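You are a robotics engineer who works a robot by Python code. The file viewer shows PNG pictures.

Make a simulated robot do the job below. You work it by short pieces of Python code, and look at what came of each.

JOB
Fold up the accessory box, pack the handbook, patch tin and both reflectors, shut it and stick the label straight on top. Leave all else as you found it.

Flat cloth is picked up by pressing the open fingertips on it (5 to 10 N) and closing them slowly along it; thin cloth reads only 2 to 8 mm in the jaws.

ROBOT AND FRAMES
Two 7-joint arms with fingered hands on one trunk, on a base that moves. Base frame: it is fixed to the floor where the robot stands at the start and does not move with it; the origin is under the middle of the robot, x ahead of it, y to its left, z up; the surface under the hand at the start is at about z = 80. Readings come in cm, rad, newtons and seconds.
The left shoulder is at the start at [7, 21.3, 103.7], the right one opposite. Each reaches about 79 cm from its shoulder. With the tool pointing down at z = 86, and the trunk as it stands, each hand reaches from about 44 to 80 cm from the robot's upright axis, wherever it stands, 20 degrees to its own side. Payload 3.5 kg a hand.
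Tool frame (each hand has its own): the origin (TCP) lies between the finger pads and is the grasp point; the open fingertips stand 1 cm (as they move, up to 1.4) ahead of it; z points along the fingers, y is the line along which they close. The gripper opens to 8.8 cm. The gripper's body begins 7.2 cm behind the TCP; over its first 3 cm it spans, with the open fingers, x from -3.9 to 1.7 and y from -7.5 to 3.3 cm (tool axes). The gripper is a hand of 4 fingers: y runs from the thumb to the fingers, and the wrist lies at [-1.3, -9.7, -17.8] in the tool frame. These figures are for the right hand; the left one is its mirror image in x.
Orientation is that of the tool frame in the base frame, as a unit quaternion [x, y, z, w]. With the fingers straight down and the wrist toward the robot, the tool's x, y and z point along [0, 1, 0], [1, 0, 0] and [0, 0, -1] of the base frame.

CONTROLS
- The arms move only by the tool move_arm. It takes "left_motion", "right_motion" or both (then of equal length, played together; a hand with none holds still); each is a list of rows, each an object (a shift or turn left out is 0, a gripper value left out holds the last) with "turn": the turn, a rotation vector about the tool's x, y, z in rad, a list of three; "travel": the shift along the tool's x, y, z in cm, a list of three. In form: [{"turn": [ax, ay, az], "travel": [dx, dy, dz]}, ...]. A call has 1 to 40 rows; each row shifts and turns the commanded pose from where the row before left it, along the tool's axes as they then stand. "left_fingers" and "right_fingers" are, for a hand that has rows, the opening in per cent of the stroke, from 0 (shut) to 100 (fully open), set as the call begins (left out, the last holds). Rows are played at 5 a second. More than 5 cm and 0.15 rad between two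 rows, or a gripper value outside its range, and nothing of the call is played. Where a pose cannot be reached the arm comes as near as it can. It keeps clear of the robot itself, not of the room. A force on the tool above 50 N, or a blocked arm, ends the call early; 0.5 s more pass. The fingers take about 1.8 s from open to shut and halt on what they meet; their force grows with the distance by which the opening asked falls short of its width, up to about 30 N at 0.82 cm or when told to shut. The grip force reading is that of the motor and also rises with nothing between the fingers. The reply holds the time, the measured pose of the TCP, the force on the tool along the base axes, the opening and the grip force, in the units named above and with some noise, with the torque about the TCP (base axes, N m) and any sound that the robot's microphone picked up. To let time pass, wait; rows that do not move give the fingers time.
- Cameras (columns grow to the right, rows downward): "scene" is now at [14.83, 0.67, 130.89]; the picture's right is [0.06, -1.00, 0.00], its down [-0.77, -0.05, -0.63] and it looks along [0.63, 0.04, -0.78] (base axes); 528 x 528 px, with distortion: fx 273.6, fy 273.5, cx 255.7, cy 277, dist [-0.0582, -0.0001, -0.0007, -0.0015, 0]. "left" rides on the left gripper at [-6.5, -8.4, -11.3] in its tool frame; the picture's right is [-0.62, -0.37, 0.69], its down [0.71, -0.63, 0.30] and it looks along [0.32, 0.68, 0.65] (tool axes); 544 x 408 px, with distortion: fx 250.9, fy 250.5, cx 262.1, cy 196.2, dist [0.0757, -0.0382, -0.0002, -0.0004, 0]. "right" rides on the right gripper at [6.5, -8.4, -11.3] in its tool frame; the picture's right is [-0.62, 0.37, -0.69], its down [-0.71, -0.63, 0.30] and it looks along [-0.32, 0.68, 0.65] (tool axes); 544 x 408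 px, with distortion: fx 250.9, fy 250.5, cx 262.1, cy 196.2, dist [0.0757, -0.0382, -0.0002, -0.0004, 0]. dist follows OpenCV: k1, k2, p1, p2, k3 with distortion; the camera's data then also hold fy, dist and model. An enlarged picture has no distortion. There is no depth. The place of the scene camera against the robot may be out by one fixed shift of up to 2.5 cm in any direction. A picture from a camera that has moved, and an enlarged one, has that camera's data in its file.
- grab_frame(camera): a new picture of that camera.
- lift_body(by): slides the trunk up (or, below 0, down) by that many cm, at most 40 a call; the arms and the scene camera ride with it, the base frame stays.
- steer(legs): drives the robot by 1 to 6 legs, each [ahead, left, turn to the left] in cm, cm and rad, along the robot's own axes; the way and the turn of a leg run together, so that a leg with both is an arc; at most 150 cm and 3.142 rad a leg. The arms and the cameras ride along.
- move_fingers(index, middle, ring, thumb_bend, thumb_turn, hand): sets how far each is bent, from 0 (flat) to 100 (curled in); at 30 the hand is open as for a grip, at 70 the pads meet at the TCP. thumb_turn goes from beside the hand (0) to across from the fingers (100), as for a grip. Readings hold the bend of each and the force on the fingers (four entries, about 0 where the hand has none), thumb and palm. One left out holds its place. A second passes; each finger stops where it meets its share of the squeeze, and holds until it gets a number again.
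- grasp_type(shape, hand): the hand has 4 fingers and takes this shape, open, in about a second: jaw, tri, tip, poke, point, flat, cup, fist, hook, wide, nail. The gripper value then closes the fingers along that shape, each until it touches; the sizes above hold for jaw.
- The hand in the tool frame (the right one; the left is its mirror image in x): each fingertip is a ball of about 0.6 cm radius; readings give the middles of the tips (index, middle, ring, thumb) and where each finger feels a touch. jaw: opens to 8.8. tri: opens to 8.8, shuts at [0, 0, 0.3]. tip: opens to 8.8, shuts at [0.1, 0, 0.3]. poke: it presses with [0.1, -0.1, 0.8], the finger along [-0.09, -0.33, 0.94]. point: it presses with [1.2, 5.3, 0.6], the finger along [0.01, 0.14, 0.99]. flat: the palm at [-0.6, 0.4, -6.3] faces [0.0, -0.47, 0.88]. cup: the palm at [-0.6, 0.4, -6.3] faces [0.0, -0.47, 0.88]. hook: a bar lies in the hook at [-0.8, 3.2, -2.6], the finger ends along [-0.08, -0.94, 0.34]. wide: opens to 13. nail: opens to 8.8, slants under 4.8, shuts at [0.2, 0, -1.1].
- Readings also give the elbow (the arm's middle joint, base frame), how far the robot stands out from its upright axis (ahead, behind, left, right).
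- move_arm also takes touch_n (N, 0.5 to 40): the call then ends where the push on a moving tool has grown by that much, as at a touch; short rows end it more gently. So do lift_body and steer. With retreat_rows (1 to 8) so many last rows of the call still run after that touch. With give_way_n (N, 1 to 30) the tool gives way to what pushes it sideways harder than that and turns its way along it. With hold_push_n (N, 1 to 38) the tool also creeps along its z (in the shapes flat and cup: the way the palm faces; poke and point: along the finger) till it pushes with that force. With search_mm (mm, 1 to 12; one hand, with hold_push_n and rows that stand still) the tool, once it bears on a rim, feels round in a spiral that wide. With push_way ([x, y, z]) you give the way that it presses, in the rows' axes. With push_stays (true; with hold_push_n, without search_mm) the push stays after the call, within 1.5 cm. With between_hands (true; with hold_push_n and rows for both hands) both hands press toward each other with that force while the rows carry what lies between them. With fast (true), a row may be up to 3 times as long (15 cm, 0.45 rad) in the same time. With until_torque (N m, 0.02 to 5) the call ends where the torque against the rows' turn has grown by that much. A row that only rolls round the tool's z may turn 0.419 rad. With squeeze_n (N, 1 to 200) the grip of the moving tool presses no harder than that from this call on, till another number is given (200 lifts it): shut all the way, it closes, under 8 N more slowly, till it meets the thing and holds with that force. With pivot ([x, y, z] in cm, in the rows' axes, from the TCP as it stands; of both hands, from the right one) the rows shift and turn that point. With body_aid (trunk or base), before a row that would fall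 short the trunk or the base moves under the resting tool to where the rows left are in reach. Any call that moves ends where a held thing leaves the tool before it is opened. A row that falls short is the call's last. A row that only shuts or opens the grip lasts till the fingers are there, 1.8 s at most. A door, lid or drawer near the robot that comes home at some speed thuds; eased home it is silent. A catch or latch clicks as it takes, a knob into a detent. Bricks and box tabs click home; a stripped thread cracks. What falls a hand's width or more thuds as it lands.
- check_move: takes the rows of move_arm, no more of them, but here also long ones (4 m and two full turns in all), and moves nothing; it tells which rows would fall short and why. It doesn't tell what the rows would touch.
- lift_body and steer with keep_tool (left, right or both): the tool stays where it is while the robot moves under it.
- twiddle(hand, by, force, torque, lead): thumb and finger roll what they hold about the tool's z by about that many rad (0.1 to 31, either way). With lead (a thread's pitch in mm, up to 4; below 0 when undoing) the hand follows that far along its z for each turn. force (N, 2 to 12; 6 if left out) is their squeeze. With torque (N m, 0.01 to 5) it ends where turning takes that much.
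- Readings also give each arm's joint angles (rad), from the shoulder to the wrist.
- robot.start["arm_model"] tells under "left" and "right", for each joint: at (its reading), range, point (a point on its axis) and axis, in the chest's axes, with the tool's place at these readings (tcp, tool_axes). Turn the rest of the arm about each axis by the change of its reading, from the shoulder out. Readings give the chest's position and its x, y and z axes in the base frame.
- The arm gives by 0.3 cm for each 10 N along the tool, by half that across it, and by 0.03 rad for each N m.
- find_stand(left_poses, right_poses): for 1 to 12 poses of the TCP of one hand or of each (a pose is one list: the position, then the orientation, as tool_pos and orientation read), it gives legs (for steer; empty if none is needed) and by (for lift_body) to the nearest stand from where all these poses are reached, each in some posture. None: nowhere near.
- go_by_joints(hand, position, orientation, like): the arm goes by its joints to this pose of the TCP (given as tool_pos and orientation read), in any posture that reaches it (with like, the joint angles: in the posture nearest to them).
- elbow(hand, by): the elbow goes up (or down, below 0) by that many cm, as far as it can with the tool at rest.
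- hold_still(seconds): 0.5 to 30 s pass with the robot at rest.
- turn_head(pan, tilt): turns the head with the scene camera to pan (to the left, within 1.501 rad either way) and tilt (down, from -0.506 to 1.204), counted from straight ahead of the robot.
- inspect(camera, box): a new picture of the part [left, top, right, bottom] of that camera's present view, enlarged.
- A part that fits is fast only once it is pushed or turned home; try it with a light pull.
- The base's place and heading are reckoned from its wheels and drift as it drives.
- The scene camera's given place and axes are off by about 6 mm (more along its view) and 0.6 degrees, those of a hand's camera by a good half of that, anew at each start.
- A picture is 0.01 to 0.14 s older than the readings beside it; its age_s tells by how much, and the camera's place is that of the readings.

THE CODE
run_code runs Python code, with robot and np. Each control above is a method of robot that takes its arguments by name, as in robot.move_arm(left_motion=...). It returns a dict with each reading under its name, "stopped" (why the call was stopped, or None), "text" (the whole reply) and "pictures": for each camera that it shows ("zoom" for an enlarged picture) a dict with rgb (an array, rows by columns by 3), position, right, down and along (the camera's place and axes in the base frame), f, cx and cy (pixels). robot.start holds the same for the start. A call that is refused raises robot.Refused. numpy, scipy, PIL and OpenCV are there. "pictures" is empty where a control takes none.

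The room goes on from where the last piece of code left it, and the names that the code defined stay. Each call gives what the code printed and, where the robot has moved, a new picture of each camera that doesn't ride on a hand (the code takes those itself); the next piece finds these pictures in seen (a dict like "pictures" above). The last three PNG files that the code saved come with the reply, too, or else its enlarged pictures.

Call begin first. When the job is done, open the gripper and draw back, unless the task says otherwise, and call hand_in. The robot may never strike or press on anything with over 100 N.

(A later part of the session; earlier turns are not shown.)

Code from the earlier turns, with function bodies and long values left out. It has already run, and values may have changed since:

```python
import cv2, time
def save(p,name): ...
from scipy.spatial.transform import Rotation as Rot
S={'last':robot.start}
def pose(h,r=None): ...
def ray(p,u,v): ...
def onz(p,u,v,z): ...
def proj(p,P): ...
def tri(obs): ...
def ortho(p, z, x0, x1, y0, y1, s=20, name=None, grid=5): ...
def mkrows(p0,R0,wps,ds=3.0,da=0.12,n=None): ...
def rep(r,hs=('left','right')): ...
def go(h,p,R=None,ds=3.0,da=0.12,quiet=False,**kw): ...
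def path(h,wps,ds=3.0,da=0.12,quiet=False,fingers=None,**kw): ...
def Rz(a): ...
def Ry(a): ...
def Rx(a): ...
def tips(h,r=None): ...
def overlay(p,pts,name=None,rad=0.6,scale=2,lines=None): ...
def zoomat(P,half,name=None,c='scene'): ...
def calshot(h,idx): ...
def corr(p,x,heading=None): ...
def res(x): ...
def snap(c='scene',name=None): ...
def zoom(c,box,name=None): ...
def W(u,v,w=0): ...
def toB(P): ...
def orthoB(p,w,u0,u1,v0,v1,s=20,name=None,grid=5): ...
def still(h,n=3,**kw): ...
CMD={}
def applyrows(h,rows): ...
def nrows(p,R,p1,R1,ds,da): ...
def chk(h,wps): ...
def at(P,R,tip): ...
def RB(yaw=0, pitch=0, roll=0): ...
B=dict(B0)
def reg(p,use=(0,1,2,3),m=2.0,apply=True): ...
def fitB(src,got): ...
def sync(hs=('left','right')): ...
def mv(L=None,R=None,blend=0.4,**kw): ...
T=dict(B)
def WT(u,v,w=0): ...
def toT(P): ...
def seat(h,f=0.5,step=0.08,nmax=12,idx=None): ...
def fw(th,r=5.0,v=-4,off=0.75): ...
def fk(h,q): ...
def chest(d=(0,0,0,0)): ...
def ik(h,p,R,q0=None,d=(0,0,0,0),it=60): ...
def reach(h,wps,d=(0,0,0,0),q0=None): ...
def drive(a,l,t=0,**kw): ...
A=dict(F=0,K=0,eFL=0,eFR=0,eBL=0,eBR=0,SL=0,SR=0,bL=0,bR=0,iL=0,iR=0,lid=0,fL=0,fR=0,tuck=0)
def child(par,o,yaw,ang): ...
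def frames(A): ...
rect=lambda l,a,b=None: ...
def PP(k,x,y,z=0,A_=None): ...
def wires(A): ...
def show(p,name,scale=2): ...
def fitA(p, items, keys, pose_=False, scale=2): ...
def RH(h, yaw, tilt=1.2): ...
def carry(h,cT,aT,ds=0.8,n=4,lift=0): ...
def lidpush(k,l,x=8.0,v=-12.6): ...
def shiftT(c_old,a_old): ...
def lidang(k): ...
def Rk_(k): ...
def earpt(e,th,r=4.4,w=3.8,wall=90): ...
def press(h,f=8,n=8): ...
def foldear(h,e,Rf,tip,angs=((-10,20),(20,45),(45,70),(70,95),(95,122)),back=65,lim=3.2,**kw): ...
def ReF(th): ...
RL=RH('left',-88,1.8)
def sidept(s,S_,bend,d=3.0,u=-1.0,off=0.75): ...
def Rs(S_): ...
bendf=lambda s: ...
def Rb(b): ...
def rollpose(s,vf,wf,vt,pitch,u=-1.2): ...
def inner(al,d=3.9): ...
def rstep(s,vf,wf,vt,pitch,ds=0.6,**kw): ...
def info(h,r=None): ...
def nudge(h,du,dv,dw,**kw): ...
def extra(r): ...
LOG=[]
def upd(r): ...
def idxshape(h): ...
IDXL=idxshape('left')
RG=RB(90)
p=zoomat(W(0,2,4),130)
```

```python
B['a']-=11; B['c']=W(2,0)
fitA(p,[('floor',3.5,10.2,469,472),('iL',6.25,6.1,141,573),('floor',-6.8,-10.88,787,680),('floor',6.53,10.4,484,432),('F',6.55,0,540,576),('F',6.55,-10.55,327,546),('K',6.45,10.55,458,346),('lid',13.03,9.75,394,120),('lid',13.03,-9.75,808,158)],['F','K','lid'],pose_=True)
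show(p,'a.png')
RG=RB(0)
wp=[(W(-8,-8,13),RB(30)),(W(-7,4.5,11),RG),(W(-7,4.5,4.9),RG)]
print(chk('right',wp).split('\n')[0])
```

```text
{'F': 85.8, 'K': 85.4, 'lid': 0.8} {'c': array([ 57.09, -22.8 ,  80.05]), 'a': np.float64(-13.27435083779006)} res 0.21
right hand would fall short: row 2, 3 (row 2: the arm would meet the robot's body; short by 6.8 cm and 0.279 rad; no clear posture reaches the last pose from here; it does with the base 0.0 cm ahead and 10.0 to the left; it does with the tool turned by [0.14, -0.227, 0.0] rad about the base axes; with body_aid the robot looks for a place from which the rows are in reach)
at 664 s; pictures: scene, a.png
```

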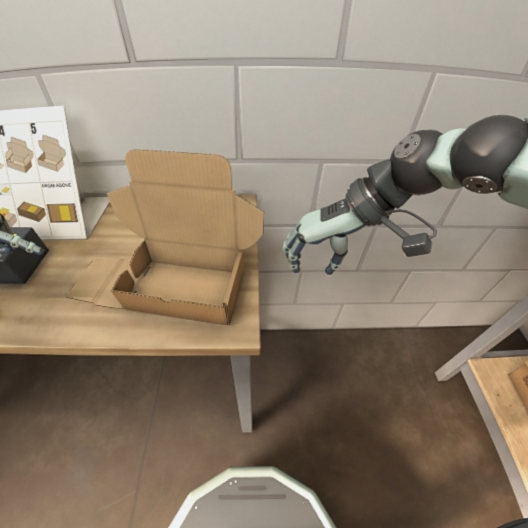

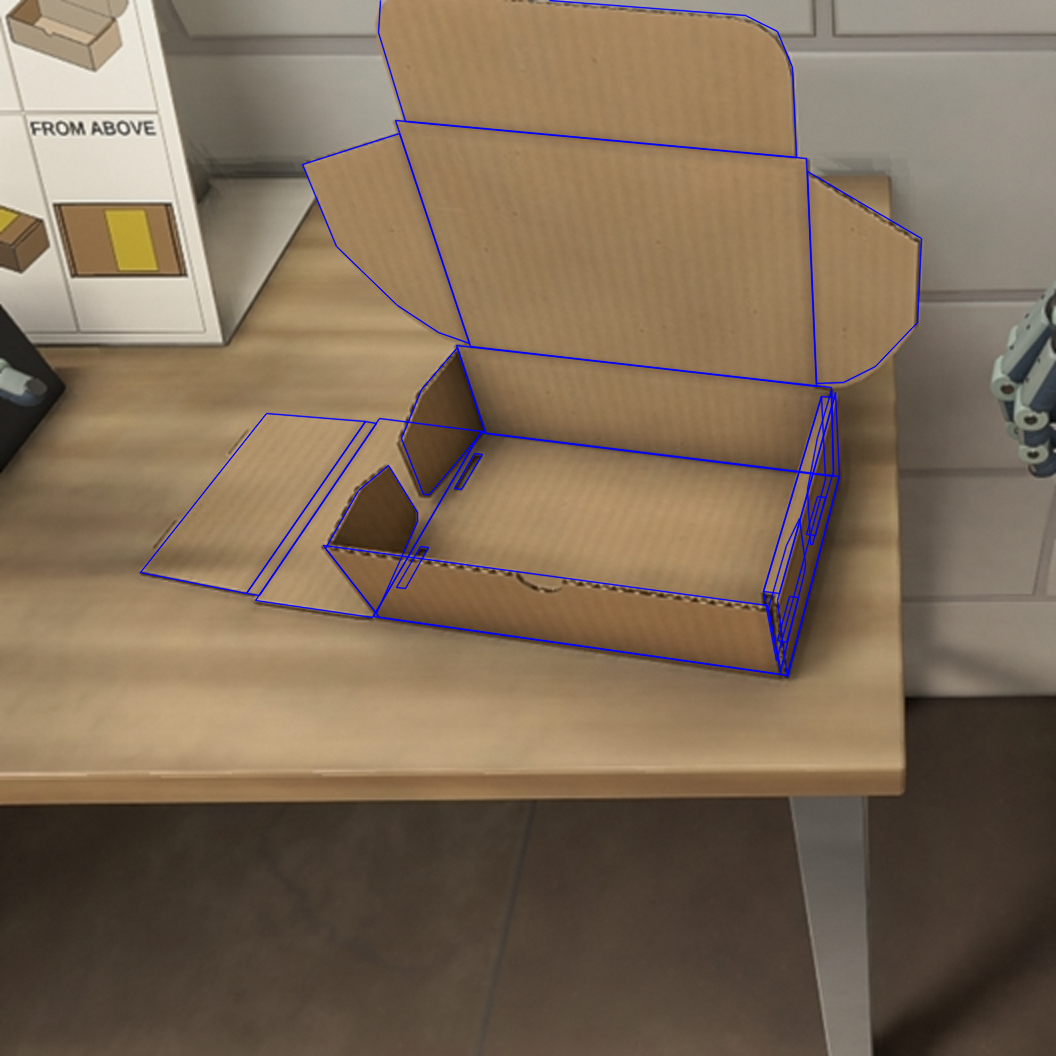

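```python
def planeim(p,fr,x0,x1,y0,y1,s=20):
    R,t=fr
    xs=x0+(np.arange(int(round((x1-x0)*s)))+.5)/s; ys=y0+(np.arange(int(round((y1-y0)*s)))+.5)/s
    X,Y=np.meshgrid(xs,ys,indexing='ij')
    P=t+np.stack([X.ravel(),Y.ravel(),np.zeros(X.size)],1)@R.T
    uv=proj(p,P).astype(np.float32)
    im=cv2.remap(np.asarray(p['rgb']).astype(np.uint8),uv[:,0].reshape(X.shape),uv[:,1].reshape(X.shape),cv2.INTER_CUBIC)
    return cv2.cvtColor(im,cv2.COLOR_RGB2GRAY).astype(np.float32)
FEAT={}
def learn(p,feats,h=1.3):
    f=frames(A)
    for k,x,y in feats: FEAT[(k,x,y)]=(planeim(p,f[k],x-h,x+h,y-h,y+h),h)
def track(p,feats=None,keys=(),m=1.5,thr=0.65):
    f=frames(A); items=[]
    for (k,x,y) in feats or FEAT:
        ref,h=FEAT[(k,x,y)]
        im=planeim(p,f[k],x-h-m,x+h+m,y-h-m,y+h+m)
        sc=cv2.matchTemplate(im,ref,cv2.TM_CCOEFF_NORMED); _,mx,_,loc=cv2.minMaxLoc(sc)
        dx,dy=loc[1]/20-m,loc[0]/20-m
        print(k,x,y,round(mx,2),round(dx,2),round(dy,2),end=' | ')
        if mx>thr:
            u,v=proj(p,[PP(k,x+dx,y+dy)])[0]; items.append((k,x,y,u+.5,v+.5))
    print()
    if len(items)>=2: fitA(p,items,list(keys),pose_=True,scale=1)
learn(p,[('F',6.0,0),('floor',-6.7,-10.88),('floor',3.5,10.2),('iL',6.25,6.1),('K',6.45,-10.4),('K',6.45,10.55),('SL',6.5,6.8)])
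r=upd(robot.steer(legs=[[-5,0,0],[0,14,0]])); print(r['robot x, y, heading'],r['stopped']); sync()
c_old=B['c'].copy(); a_old=B['a']
p=zoomat(W(0,3,4),130); track(p); shiftT(c_old,a_old); show(p,'a.png')
```

```text
[1.2, -19.09, -0.058] None
F 6.0 0 0.86 0.2 0.2 | floor -6.7 -10.88 0.92 0.15 -0.25 | floor 3.5 10.2 0.96 0.1 -0.1 | iL 6.25 6.1 0.72 -0.15 1.5 | K 6.45 -10.4 0.64 -0.5 -1.5 | K 6.45 10.55 0.9 0.1 -0.25 | SL 6.5 6.8 0.96 -0.05 -0.1 | 
{} {'c': array([ 57.08, -22.88,  80.05]), 'a': np.float64(-11.736111858684147)} res 0.7
at 667 s; pictures: scene, a.png
```

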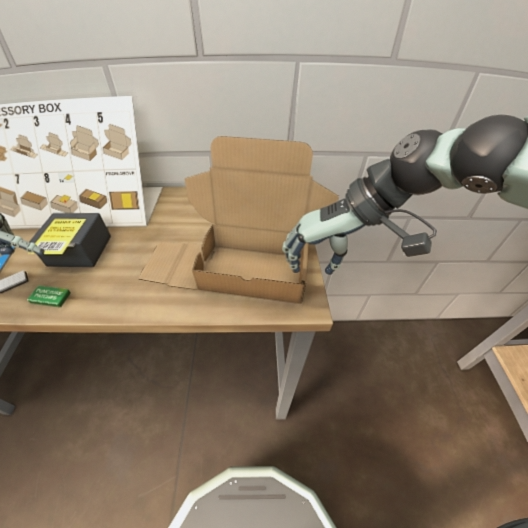

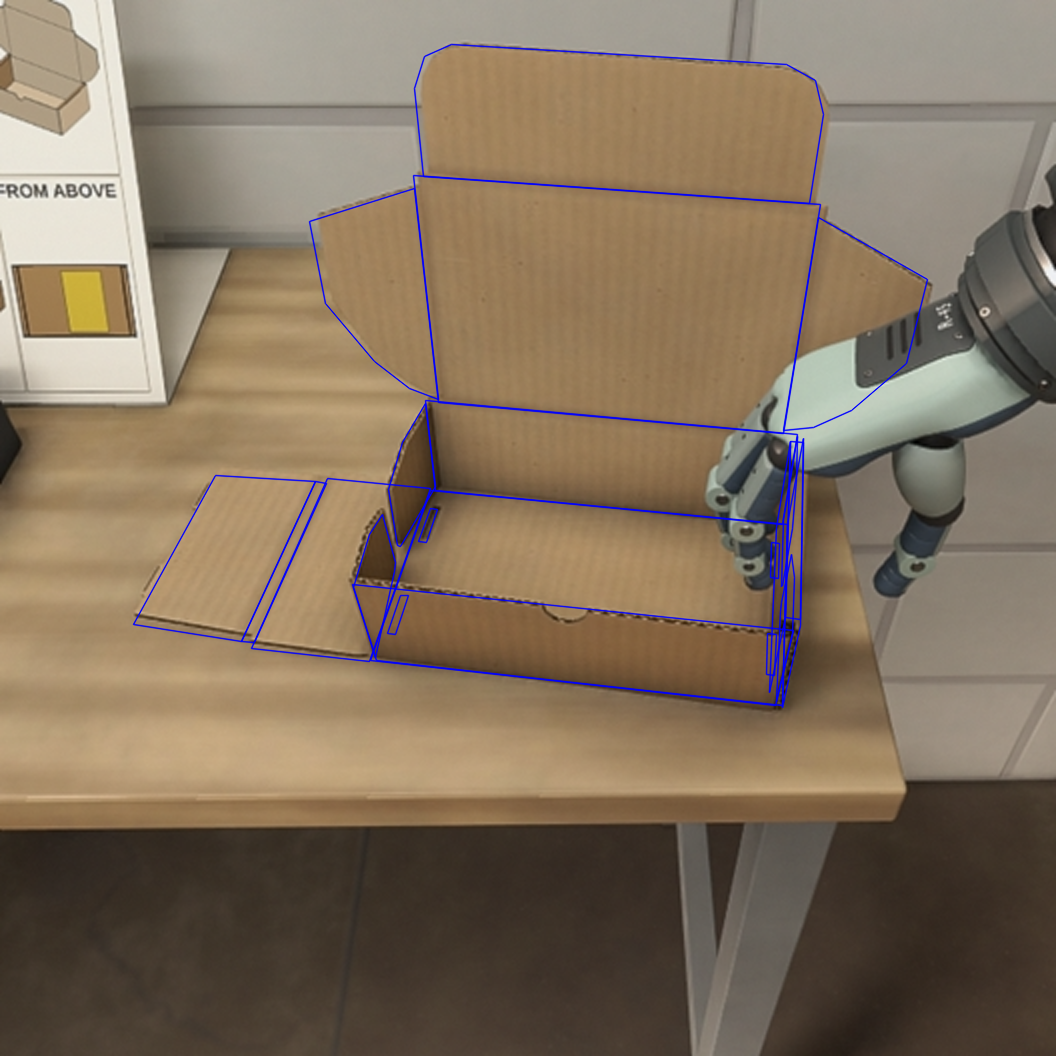

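```python
c_old=B['c'].copy(); a_old=B['a']
track(p,thr=0.8); shiftT(c_old,a_old); print(toT(B['c']),B['a']-T['a'],T)
RG=RB(0)
wp=[(W(-8,-5,13),RB(30)),(W(-7,4.5,11),RG),(W(-7,4.5,4.9),RG)]
t=chk('right',wp).split('\n')[0]; print(t)
if t.startswith('every'):
    mv(R=wp,ds=2,rf=45)
    r=still('right',8,fingers=0,squeeze_n=8); info('right')
    carry('right',(-6.5,-9.5),0)
    p=zoomat(W(0,3,4),130); track(p,thr=0.8); show(p,'a.png')
```

```text
F 6.0 0 0.85 0.2 -0.05 | floor -6.7 -10.88 0.92 -0.15 -0.05 | floor 3.5 10.2 0.96 0.3 -0.1 | iL 6.25 6.1 0.75 0.4 1.0 | K 6.45 -10.4 0.63 -0.45 -1.5 | K 6.45 10.55 0.9 0.3 -0.45 | SL 6.5 6.8 0.95 0.15 -0.55 | 
{} {'c': array([ 57.17, -23.  ,  80.05]), 'a': np.float64(-13.070910259205057)} res 0.11
[-4.45 -8.86  0.  ] -9.956105642581015 {'c': array([ 62.09, -14.39,  80.05]), 'a': np.float64(-3.114804616624041)}
every row is in reach
right pos [ 51.27 -16.83  84.93] q [0.783, 0.623, 0.0, 0.002] F [ 0.   0.  -0.4] w 3.73 ff [0.0, 0.0, 0.1, 0.0, 0.0, 0.1]
   err right [-0.1   0.2  -0.02] B [-7.14  4.67  4.88]
right 0.0 [5.2, 1.2, 1.9, 0.0, 8.0, 0.1] [0.6, 0.1, 0.7] [-6.82  3.77  4.74] [-8.09  4.63  4.59]   []
right pos [ 48.2  -18.51  84.97] q [0.726, 0.688, 0.0, 0.001] F [0.4 0.3 2.8] w 0.0 ff [6.7, 1.0, 1.5, 0.1, 8.1, 0.1]
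   err right [-0.09  0.07  0.03] B [-7.15  4.63  4.92]
F 6.0 0 0.68 -0.65 0.0 | floor -6.7 -10.88 0.91 -1.3 -0.25 | floor 3.5 10.2 0.33 0.7 1.5 | iL 6.25 6.1 0.78 0.95 0.25 | K 6.45 -10.4 0.57 -1.25 1.25 | K 6.45 10.55 0.15 1.5 1.5 | SL 6.5 6.8 0.78 -0.05 -0.7 |
at 675 s; pictures: scene, a.png
```

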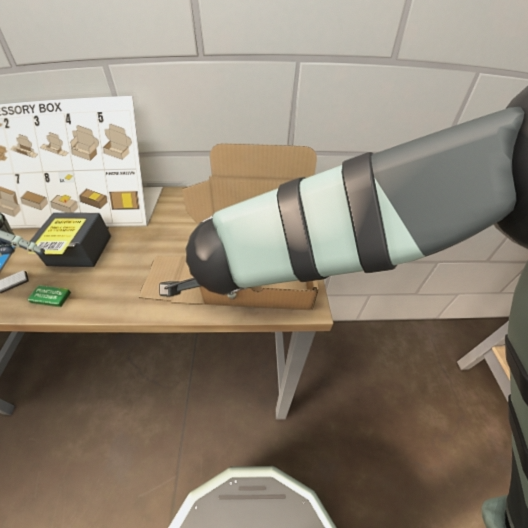

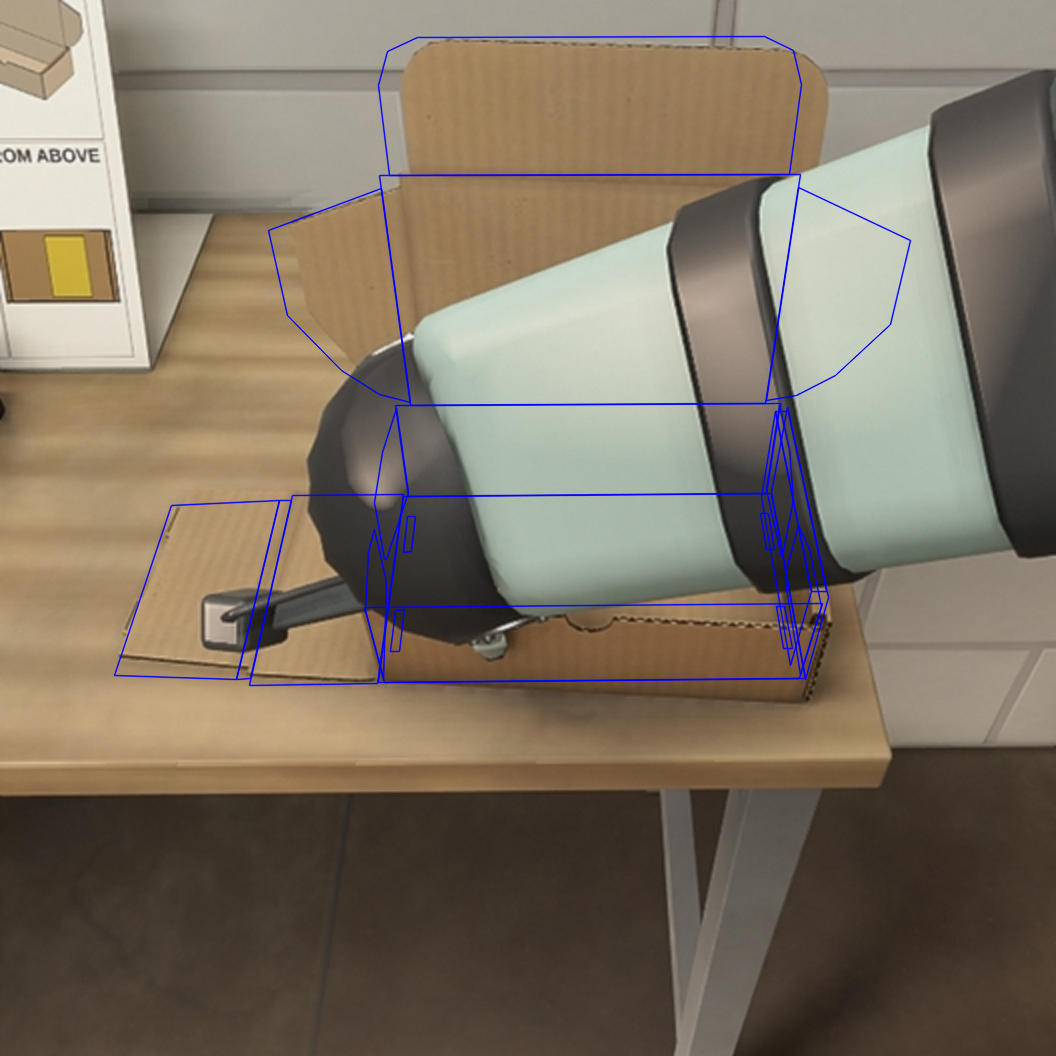

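```python
fitA(p,[('iL',6.25,6.1,119,657),('floor',-6.8,-10.88,808,700),('F',6.55,0,590,617),('SL',6.5,6.8,251,673)],[],pose_=True)
carry('right',(-6.5,-9.5),1.5,n=2)
B['a']-=1
RLs=RB(-88,0)
wl=[at(W(-2,28,9),RLs,IDXL),at(W(-2.5,27,2.3),RLs,IDXL)]
print(chk('left',wl+[at(W(-2.5,21.5,2.3),RLs,IDXL)]).split('\n')[0])
r=nudge('right',0,0,1.0,ds=0.4); r=nudge('right',0,0,1.4,ds=0.4)
mv(L=wl[:1],quiet=True)
p=zoomat(W(0,8,4),130); show(p,'a.png'); pl=snap('left'); show(pl,'b.png')
```

```text
{} {'c': array([ 54.51, -23.84,  80.05]), 'a': np.float64(-7.134525003848819)} res 0.09
right pos [ 48.31 -18.88  84.86] q [0.693, 0.721, 0.001, -0.001] F [0.6 0.2 1.9] w 0.0 ff [9.1, 0.2, 0.5, 0.1, 9.3, 0.0]
   err right [-0.08 -0.   -0.08] B [-6.9   4.45  4.81]
every row is in reach
right 0.0 [7.8, 0.3, 1.3, 0.0, 9.3, 0.0] [0.8, 0.5, -0.4] [-6.53  3.43  5.56] [-7.79  4.12  5.49]   []
right 0.0 [7.5, 0.5, 1.8, 0.0, 9.7, 0.0] [-0.6, -0.1, -0.6] [-6.69  3.59  7.02] [-7.95  4.28  6.95]   []
at 680 s; pictures: scene, a.png, b.png
```

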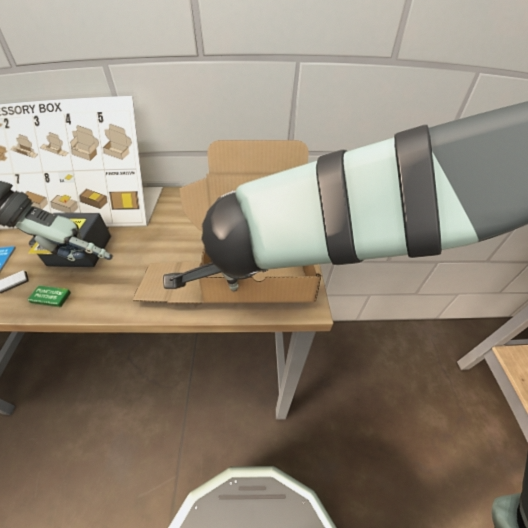

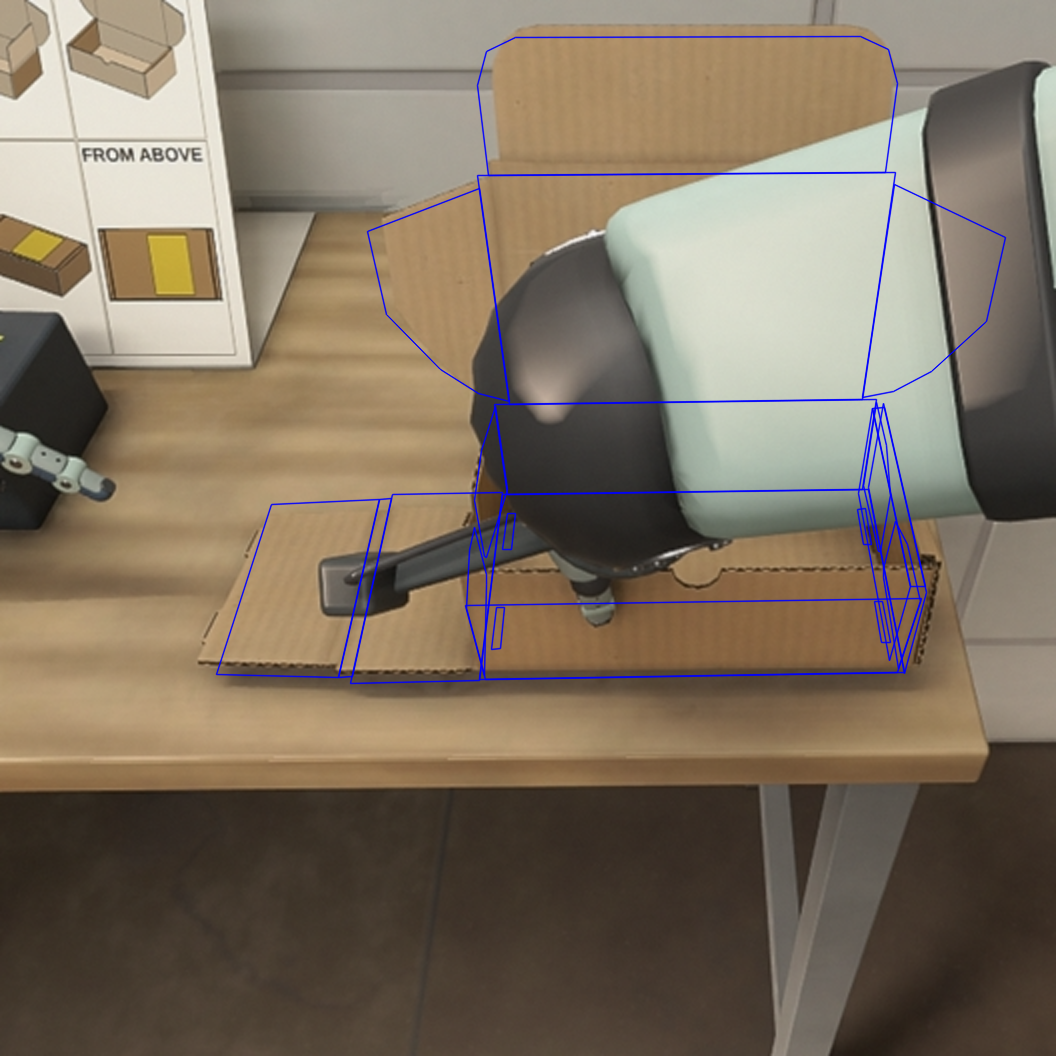

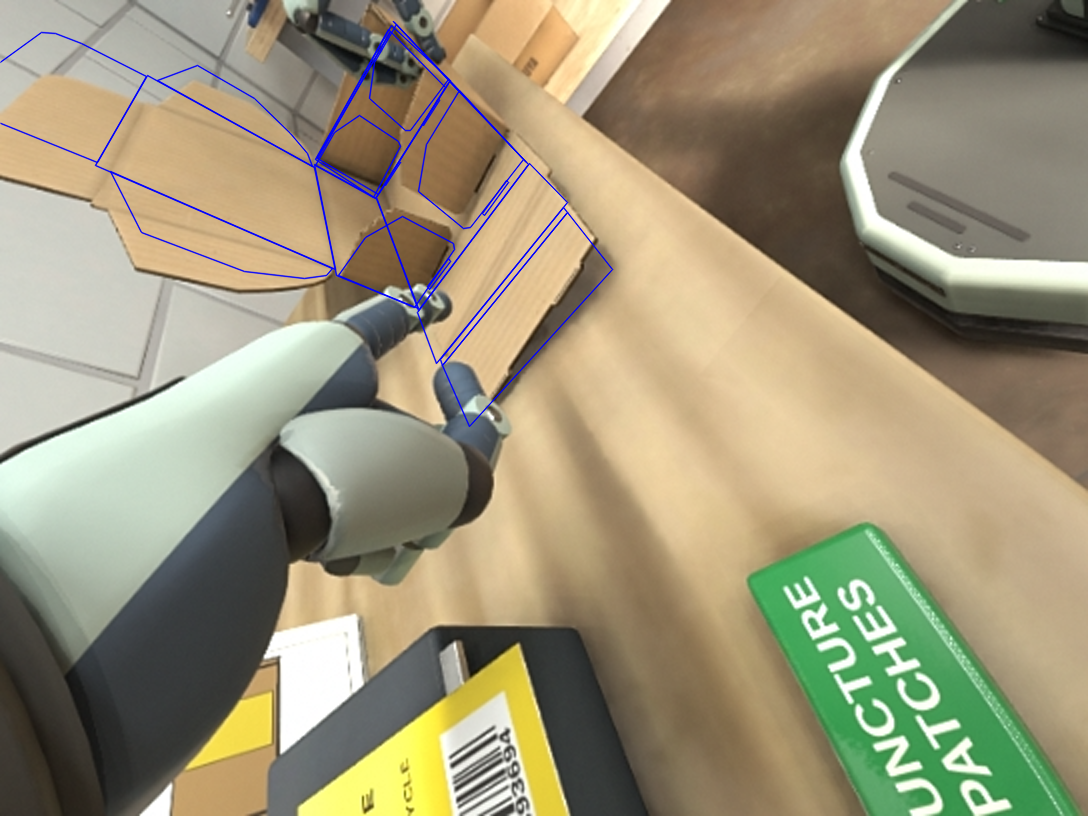

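```python
def rotabout(h,P,axis,deg):
    Rm=Rot.from_rotvec(np.array(axis)/np.linalg.norm(axis)*np.radians(deg)).as_matrix()
    return (P+Rm@(CMD[h][0]-P),Rm@CMD[h][1])
hold0=(CMD['right'][0]-[0,0,2.4],CMD['right'][1])
mv(R=[rotabout('right',W(6.2,0,0),Rz(B['a'])@[0,1,0],8)],ds=0.5,da=0.04,blend=0); info('right')
RLs=RB(-70,-8)
wl=[at(W(-6,29,6),RLs,IDXL),at(W(-6,27.5,1.4),RLs,IDXL)]
print(chk('left',wl+[at(W(-3.5,21.5,1.4),RLs,IDXL)]).split('\n')[0])
mv(L=wl,ds=1.5); still('left',2); print(toB(tips('left')))
pl=snap('left'); show(pl,'b.png'); p=zoomat(W(0,14,4),100,'a.png')
```

```text
right pos [ 49.42 -18.93  89.23] q [0.69, 0.72, -0.047, -0.052] F [-0.1  0.9  0.4] w 0.0 ff [6.1, 1.0, 1.8, 0.0, 9.2, 0.0]
   err right [-0.11  0.    0.14] B [-5.87  4.33  9.18]
right 0.0 [6.1, 1.0, 1.8, 0.0, 9.2, 0.0] [-0.1, 0.9, 0.4] [-5.51  3.29  8.86] [-6.79  4.25  9.18]   []
every row is in reach
left pos [48.82 12.11 80.65] q [0.986, 0.149, -0.008, -0.069] F [-0.2  0.1 -0.3] w 3.57 ff [0.0, 0.0, 0.0, 0.1, 0.0, 0.0]
   err left [-0.09 -0.3   0.07] B [-7.89 35.31  0.6 ]
[[-5.92 27.17  1.59]
 [-7.13 35.51  5.49]
 [-5.94 36.1   6.04]
 [-7.56 31.79  3.04]]
at 684 s; pictures: scene, b.png, a.png
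```

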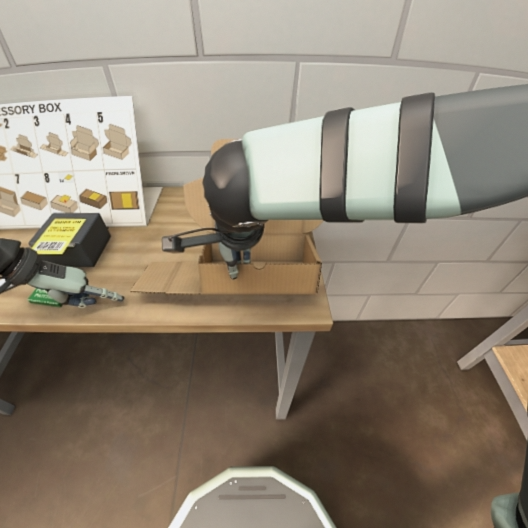

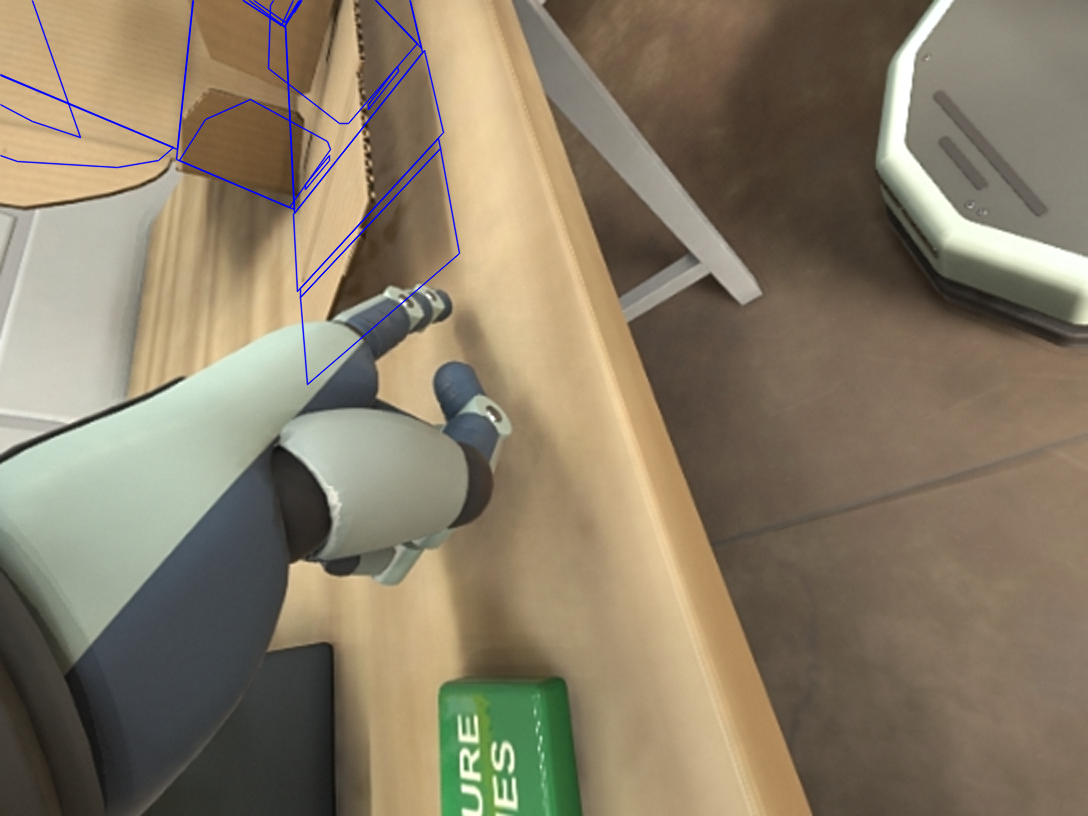

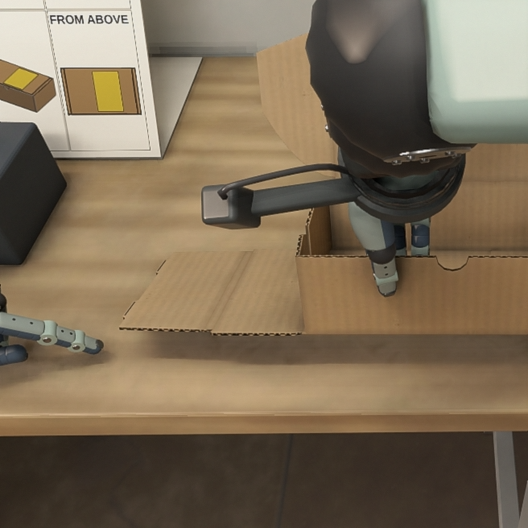

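```python
RLs=RB(-72,-5)
mv(L=[at(W(-4,21.3,1.4),RLs,IDXL)],ds=0.7); info('left')
mv(R=[(hold0[0]+[0,0,2.4],hold0[1]),(hold0[0]+[0,0,0.5],hold0[1])],ds=0.5,da=0.04,blend=0); info('right'); info('left')
r=still('right',5,fingers=40); info('left')
mv(R=[(CMD['right'][0]+[0,0,6.5],None),(W(-6,-12,13),RB(45)),(W(-3,-24,13),RB(80))],quiet=True)
p=zoomat(W(0,4,4),130); track(p,feats=[('floor',-6.7,-10.88),('F',6.0,0),('floor',3.5,10.2),('K',6.45,10.55)],thr=1); show(p,'a.png')
```

```text
left pos [50.86  6.11 80.02] q [0.99, 0.135, -0.005, -0.041] F [-0.7  0.6 -1.2] w 3.56 ff [0.4, 0.1, 0.0, 0.0, 0.1, 0.1]
   err left [-0.06 -0.   -0.13] B [-5.57 29.41 -0.03]
left 3.56 [0.4, 0.1, 0.0, 0.0, 0.1, 0.1] [-0.7, 0.6, -1.2] [-4.91 29.85  4.8 ] [-5.41 26.02  2.55]   []
right pos [ 48.26 -18.82  85.48] q [0.693, 0.721, 0.001, -0.001] F [-0.2 -0.3  1.7] w 0.0 ff [7.0, 1.3, 1.1, 0.0, 8.9, 0.0]
   err right [-0.13  0.06  0.04] B [-7.03  4.39  5.43]
right 0.0 [7.0, 1.3, 1.1, 0.0, 8.9, 0.0] [-0.2, -0.3, 1.7] [-6.71  3.55  5.27] [-7.94  4.31  5.3 ]   []
left 4.17 [0.5, 0.1, 0.0, 0.0, 0.0, 0.0] [0.0, 0.2, -1.0] [-4.89 29.85  4.79] [-5.39 26.02  2.54]   []
left 3.62 [0.1, 0.0, 0.0, 0.0, 0.0, 0.0] [0.0, 0.4, 0.0] [-4.9  29.86  4.82] [-5.39 26.02  2.57]   []
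floor -6.7 -10.88 0.9 -0.65 -1.5 | F 6.0 0 0.73 0.5 1.5 | floor 3.5 10.2 0.92 1.45 -1.25 | K 6.45 10.55 0.6 -0.3 -1.5 |
at 696 s; pictures: scene, a.png
```

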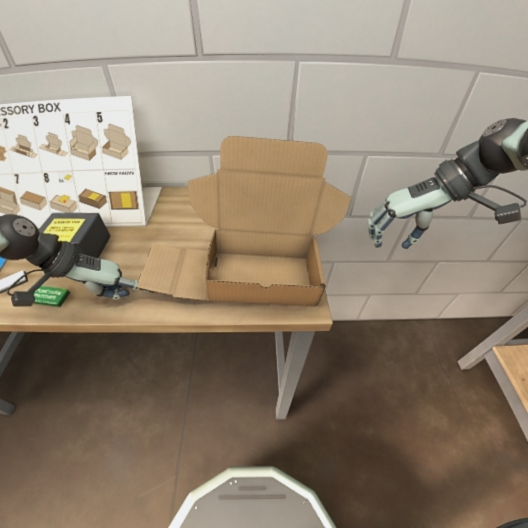

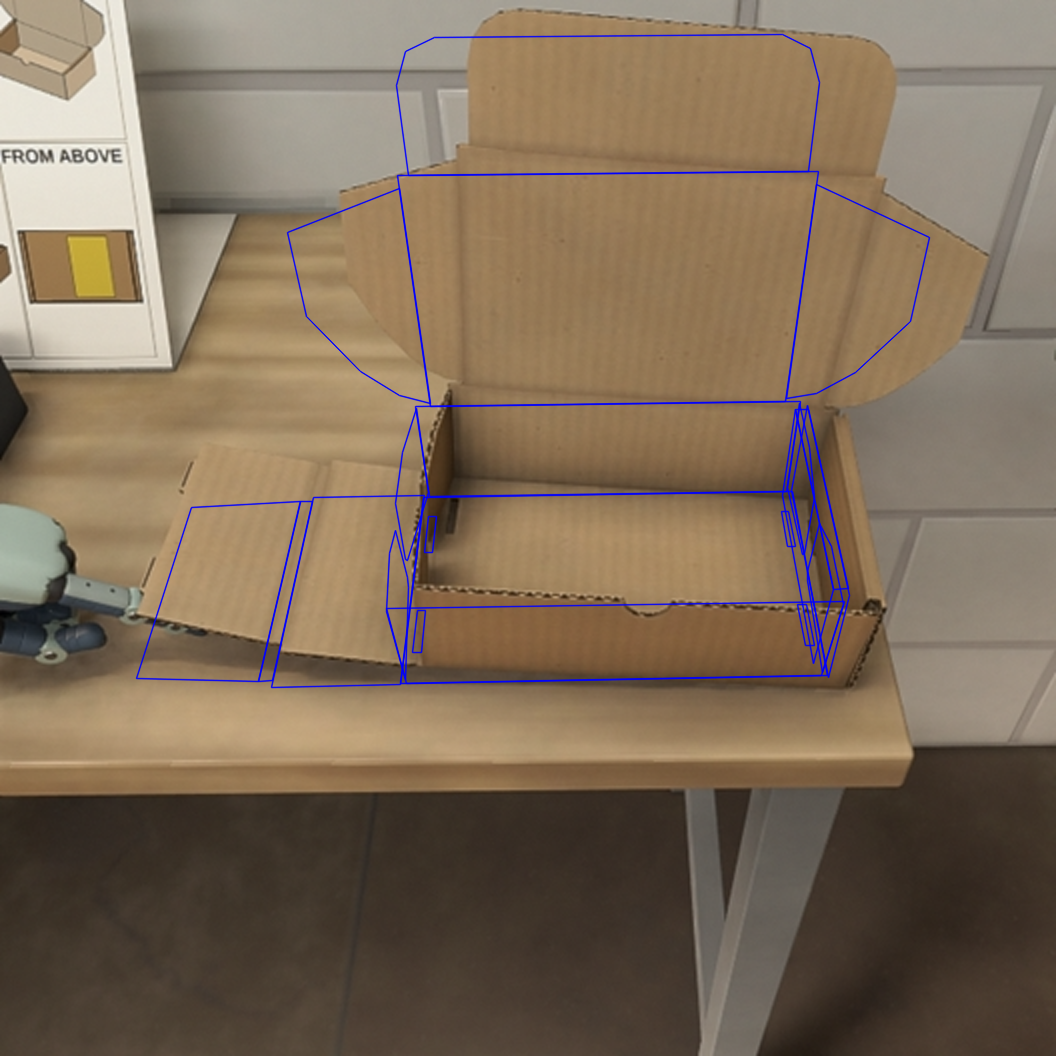

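```python
fitA(p,[('floor',-6.8,-10.88,851,686),('floor',6.53,-10.0,808,499)],[],pose_=True)
RR=RH('right',88,1.8); still('right',6,fingers=100)
wp=[(W(-1,-3.0,11.5),RR),(W(0,-3.0,3.0),RR),(W(2.2,-3.0,2.4),RR),(W(2.2,-3.0,1.5),RR)]
t=chk('right',wp).split('\n')[0]; print(t)
mv(R=wp[:2],ds=2,quiet=True); mv(R=wp[2:],ds=0.5)
press('right',15,8); info('left')
p=zoomat(W(0,6,4),120); A['SL']=12; track(p,feats=[('floor',-6.7,-10.88),('F',6.0,0),('floor',3.5,10.2),('K',6.45,10.55)],thr=0.75); show(p,'a.png')
```

```text
{} {'c': array([ 54.98, -24.94,  80.05]), 'a': np.float64(-5.389997706508242)} res 0.02
every row is in reach
right pos [ 56.96 -28.    81.53] q [0.066, 0.998, 0.017, -0.001] F [0.5 0.4 1.8] w 8.16 ff [0.0, 0.6, 0.0, 0.0, 0.2, 0.0]
   err right [ 0.07  0.13 -0.02] B [ 2.25 -2.86  1.48]
right pos [ 56.89 -28.02  81.04] q [0.065, 0.998, 0.02, 0.004] F [-2.2 -1.7 15.5] w 8.09 ff [0.0, 7.2, 0.0, 0.0, 8.5, 0.0]
left 4.09 [0.5, 0.0, 0.1, 0.0, 0.0, 0.0] [-0.1, 0.5, -0.2] [-6.29 30.92  4.81] [-6.59 27.06  2.57]   []
floor -6.7 -10.88 0.91 0.0 -0.55 | F 6.0 0 0.8 -0.1 0.35 | floor 3.5 10.2 0.93 -0.2 -0.15 | K 6.45 10.55 0.86 -0.15 -0.2 | 
{} {'c': array([ 54.85, -25.24,  80.05]), 'a': np.float64(-4.646914757136454)} res 0.16
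at 710 s; pictures: scene, a.png
```

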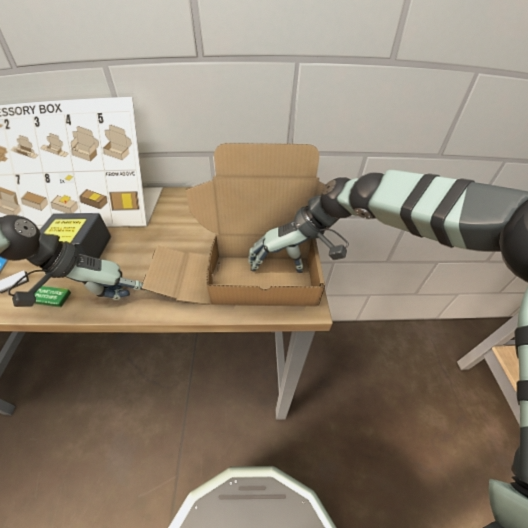

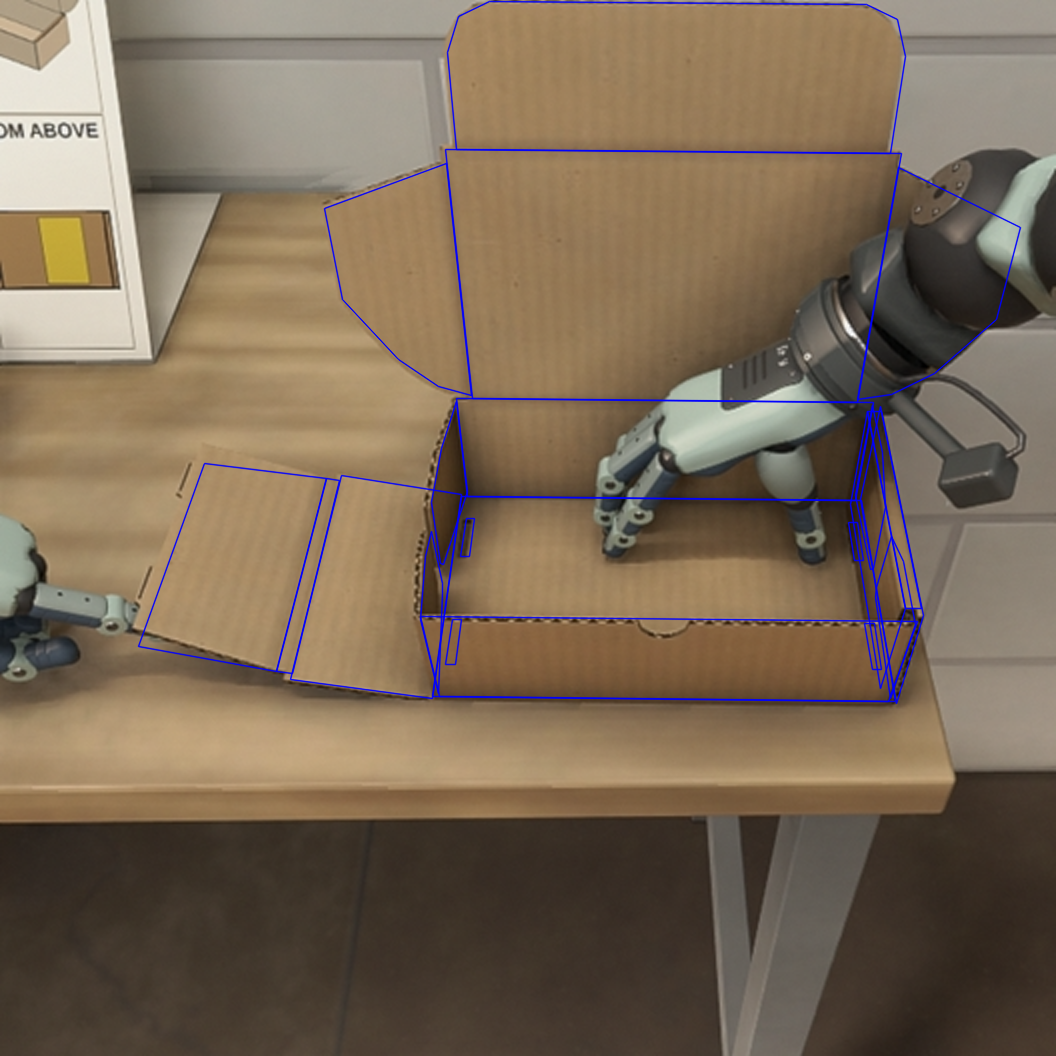

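```python
mv(L=[at(W(-3.5,21.8,1.5),RB(-72,-5),IDXL),at(W(-1.8,21.0,1.9),RB(-75,-3),IDXL)],ds=0.6,quiet=True); info('left')
def Rs(S_): return RB(-np.interp(S_,[20,60],[75,86]),np.interp(S_,[15,40,90],[-3,10,10]))
def Rb(b): return RB(-86,np.interp(b,[14,50,100],[10,3,-12]))
steps=[[at(sidept('L',s,bendf(s),3.2),Rs(s),IDXL) for s in np.linspace(a,b,4)[1:]] for a,b in ((12,30),(30,52),(52,72),(72,90))]+[[at(sidept('L',90,b_,3.8),Rb(b_),IDXL) for b_ in np.linspace(a,b,4)[1:]] for a,b in ((14,40),(40,65),(65,98))]
t=chk('left',[w[-1] for w in steps]).split('\n')[0]; print(t)
if t.startswith('every'):
  for w in steps[:4]:
    r=mv(L=w,ds=0.7,da=0.06,quiet=True,blend=0.2)
    print(r['left_finger forces'],r['left_contact_force'],r['right_finger forces'],toB(tips('left')[0]),r['stopped'],'reach' in r['text'])
    if r['stopped'] or max(r['left_finger forces'])>4: break
A['SL']=90; A['bL']=A['iL']=7
p=zoomat(W(0,7,5),90); show(p,'a.png')
```

```text
left 4.14 [0.9, 0.0, 0.0, 0.1, 0.1, 0.0] [0.3, 0.4, -0.8] [-2.01 29.7   5.11] [-2.69 25.83  2.97]   []
every row is in reach
[1.2, 0.1, 0.0, 0.1, 0.0, 0.1] [-0.9, 0.5, -0.6] [0.0, 6.7, 0.0, 0.1, 8.8, 0.0] [ 0.05 20.12  5.36] None False
[1.3, 0.0, 0.0, 0.0, 0.1, 0.0] [0.5, -0.6, -0.9] [0.1, 7.2, 0.2, 0.0, 8.0, 0.0] [-1.49 17.03  8.76] None False
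[0.8, 0.0, 0.0, 0.0, 0.1, 0.1] [-0.5, 0.8, -0.2] [0.1, 7.3, 0.1, 0.1, 7.9, 0.0] [-0.47 14.4   9.48] None False
[1.4, 0.0, 0.1, 0.0, 0.0, 0.0] [1.0, 1.0, -0.5] [0.1, 6.6, 0.1, 0.1, 8.6, 0.0] [-1.15 10.51 11.02] None False
at 722 s; pictures: scene, a.png
```

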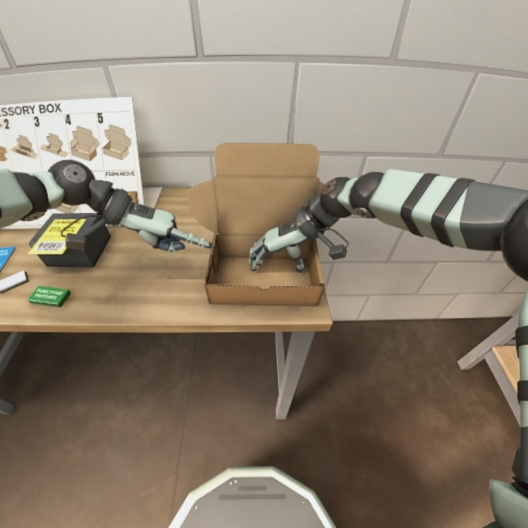

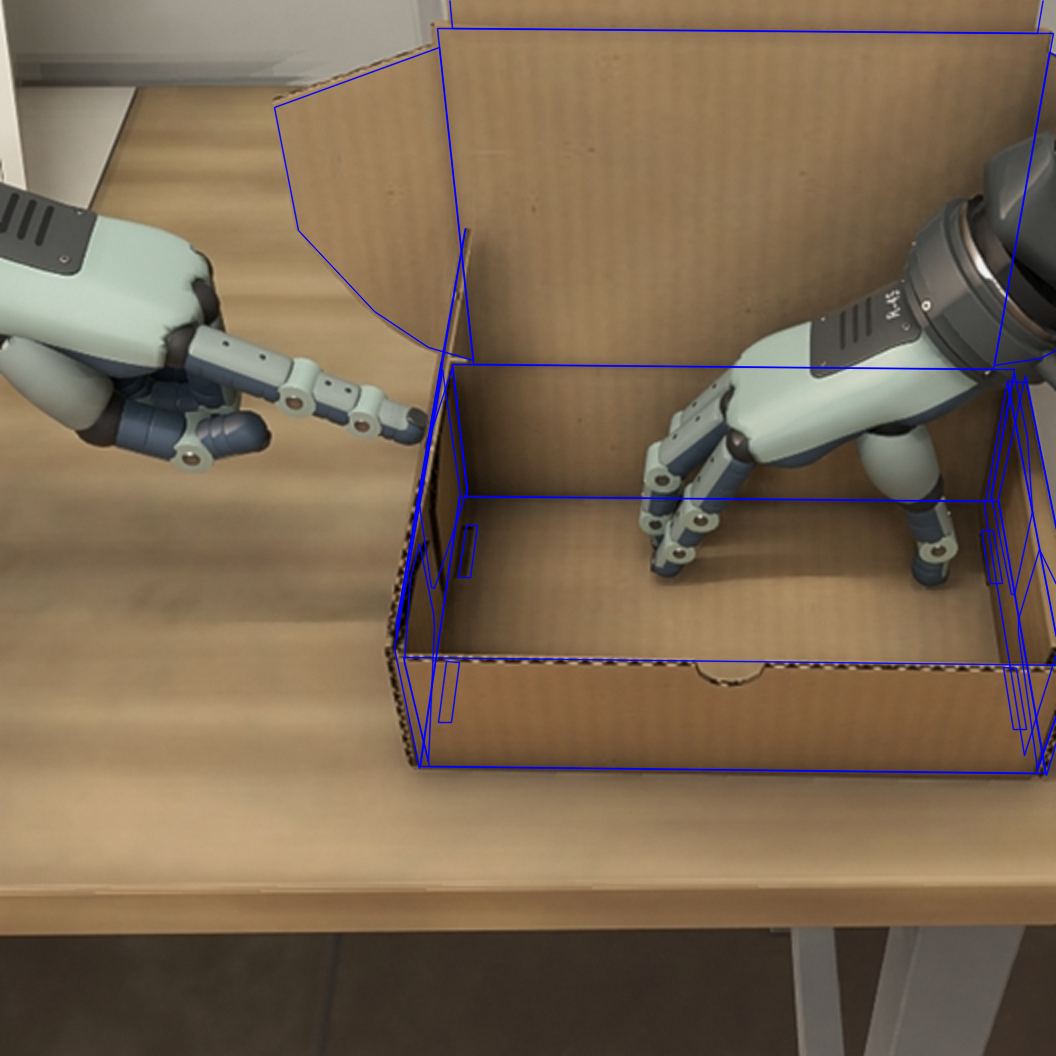

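```python
for w in steps[4:]:
    r=mv(L=w,ds=0.7,da=0.06,quiet=True,blend=0)
    print(r['left_finger forces'],r['left_contact_force'],toB(tips('left')[0]),pose('left')[0]-CMD['left'][0],r['left_joint angles'],r['stopped'],'reach' in r['text'])
    r=still('left',3); print('   settled',toB(tips('left')[0]),pose('left')[0]-CMD['left'][0],r['left_joint angles'])
    if r['stopped'] or max(r['left_finger forces'])>6: break
A['bL']=A['iL']=45
p=zoomat(W(0,7,5),80); show(p,'a.png')
w=[at(sidept('L',s,b_,3.8),Rb(b_),IDXL) for s,b_ in ((88,80),(82,65),(74,55),(66,45),(55,35),(45,25))]
r=mv(L=w,ds=0.9,da=0.08,quiet=True); print(r['left_finger forces'])
mv(L=[(W(-2.5,24,13),RB(-88,10))],quiet=True)
upd(robot.grasp_type(shape='jaw',hand='left')); r=still('left',8,fingers=70)
A['SL']=66; A['bL']=38; A['iL']=15
p=zoomat(W(0,9,5),90); show(p,'b.png')
```

```text
[1.8, 0.0, 0.1, 0.0, 0.0, 0.0] [0.7, 0.6, 1.0] [-0.2   8.28 11.82] [ 0.1  -0.02  0.01] [2.347, 0.358, 0.206, 1.391, -0.586, -0.922, -1.138] None False
   settled [ 0.02  8.26 11.8 ] [0.1  0.01 0.01] [2.347, 0.356, 0.206, 1.389, -0.586, -0.925, -1.138]
[1.6, 0.0, 0.0, 0.0, 0.0, 0.0] [-0.8, 1.2, 0.5] [ 0.09  6.58 10.64] [-0.   -0.11  0.  ] [2.379, 0.255, 0.182, 1.398, -0.538, -0.916, -1.126] None False
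   settled [-0.03  6.9  10.12] [ 0.02 -0.11 -0.01] [2.377, 0.255, 0.182, 1.398, -0.536, -0.916, -1.126]
[2.5, 0.0, 0.0, 0.0, 0.0, 0.1] [-1.1, -0.2, 2.1] [-0.37  6.89  7.2 ] [ 0.03 -0.15  0.07] [2.395, 0.113, 0.15, 1.379, -0.466, -0.939, -1.1] None False
   settled [-1.47  7.28  6.86] [-0.01 -0.05 -0.1 ] [2.393, 0.113, 0.147, 1.381, -0.464, -0.932, -1.101]
[0.1, 0.1, 0.0, 0.1, 0.0, 0.0]
at 742 s; pictures: scene, a.png, b.png
```

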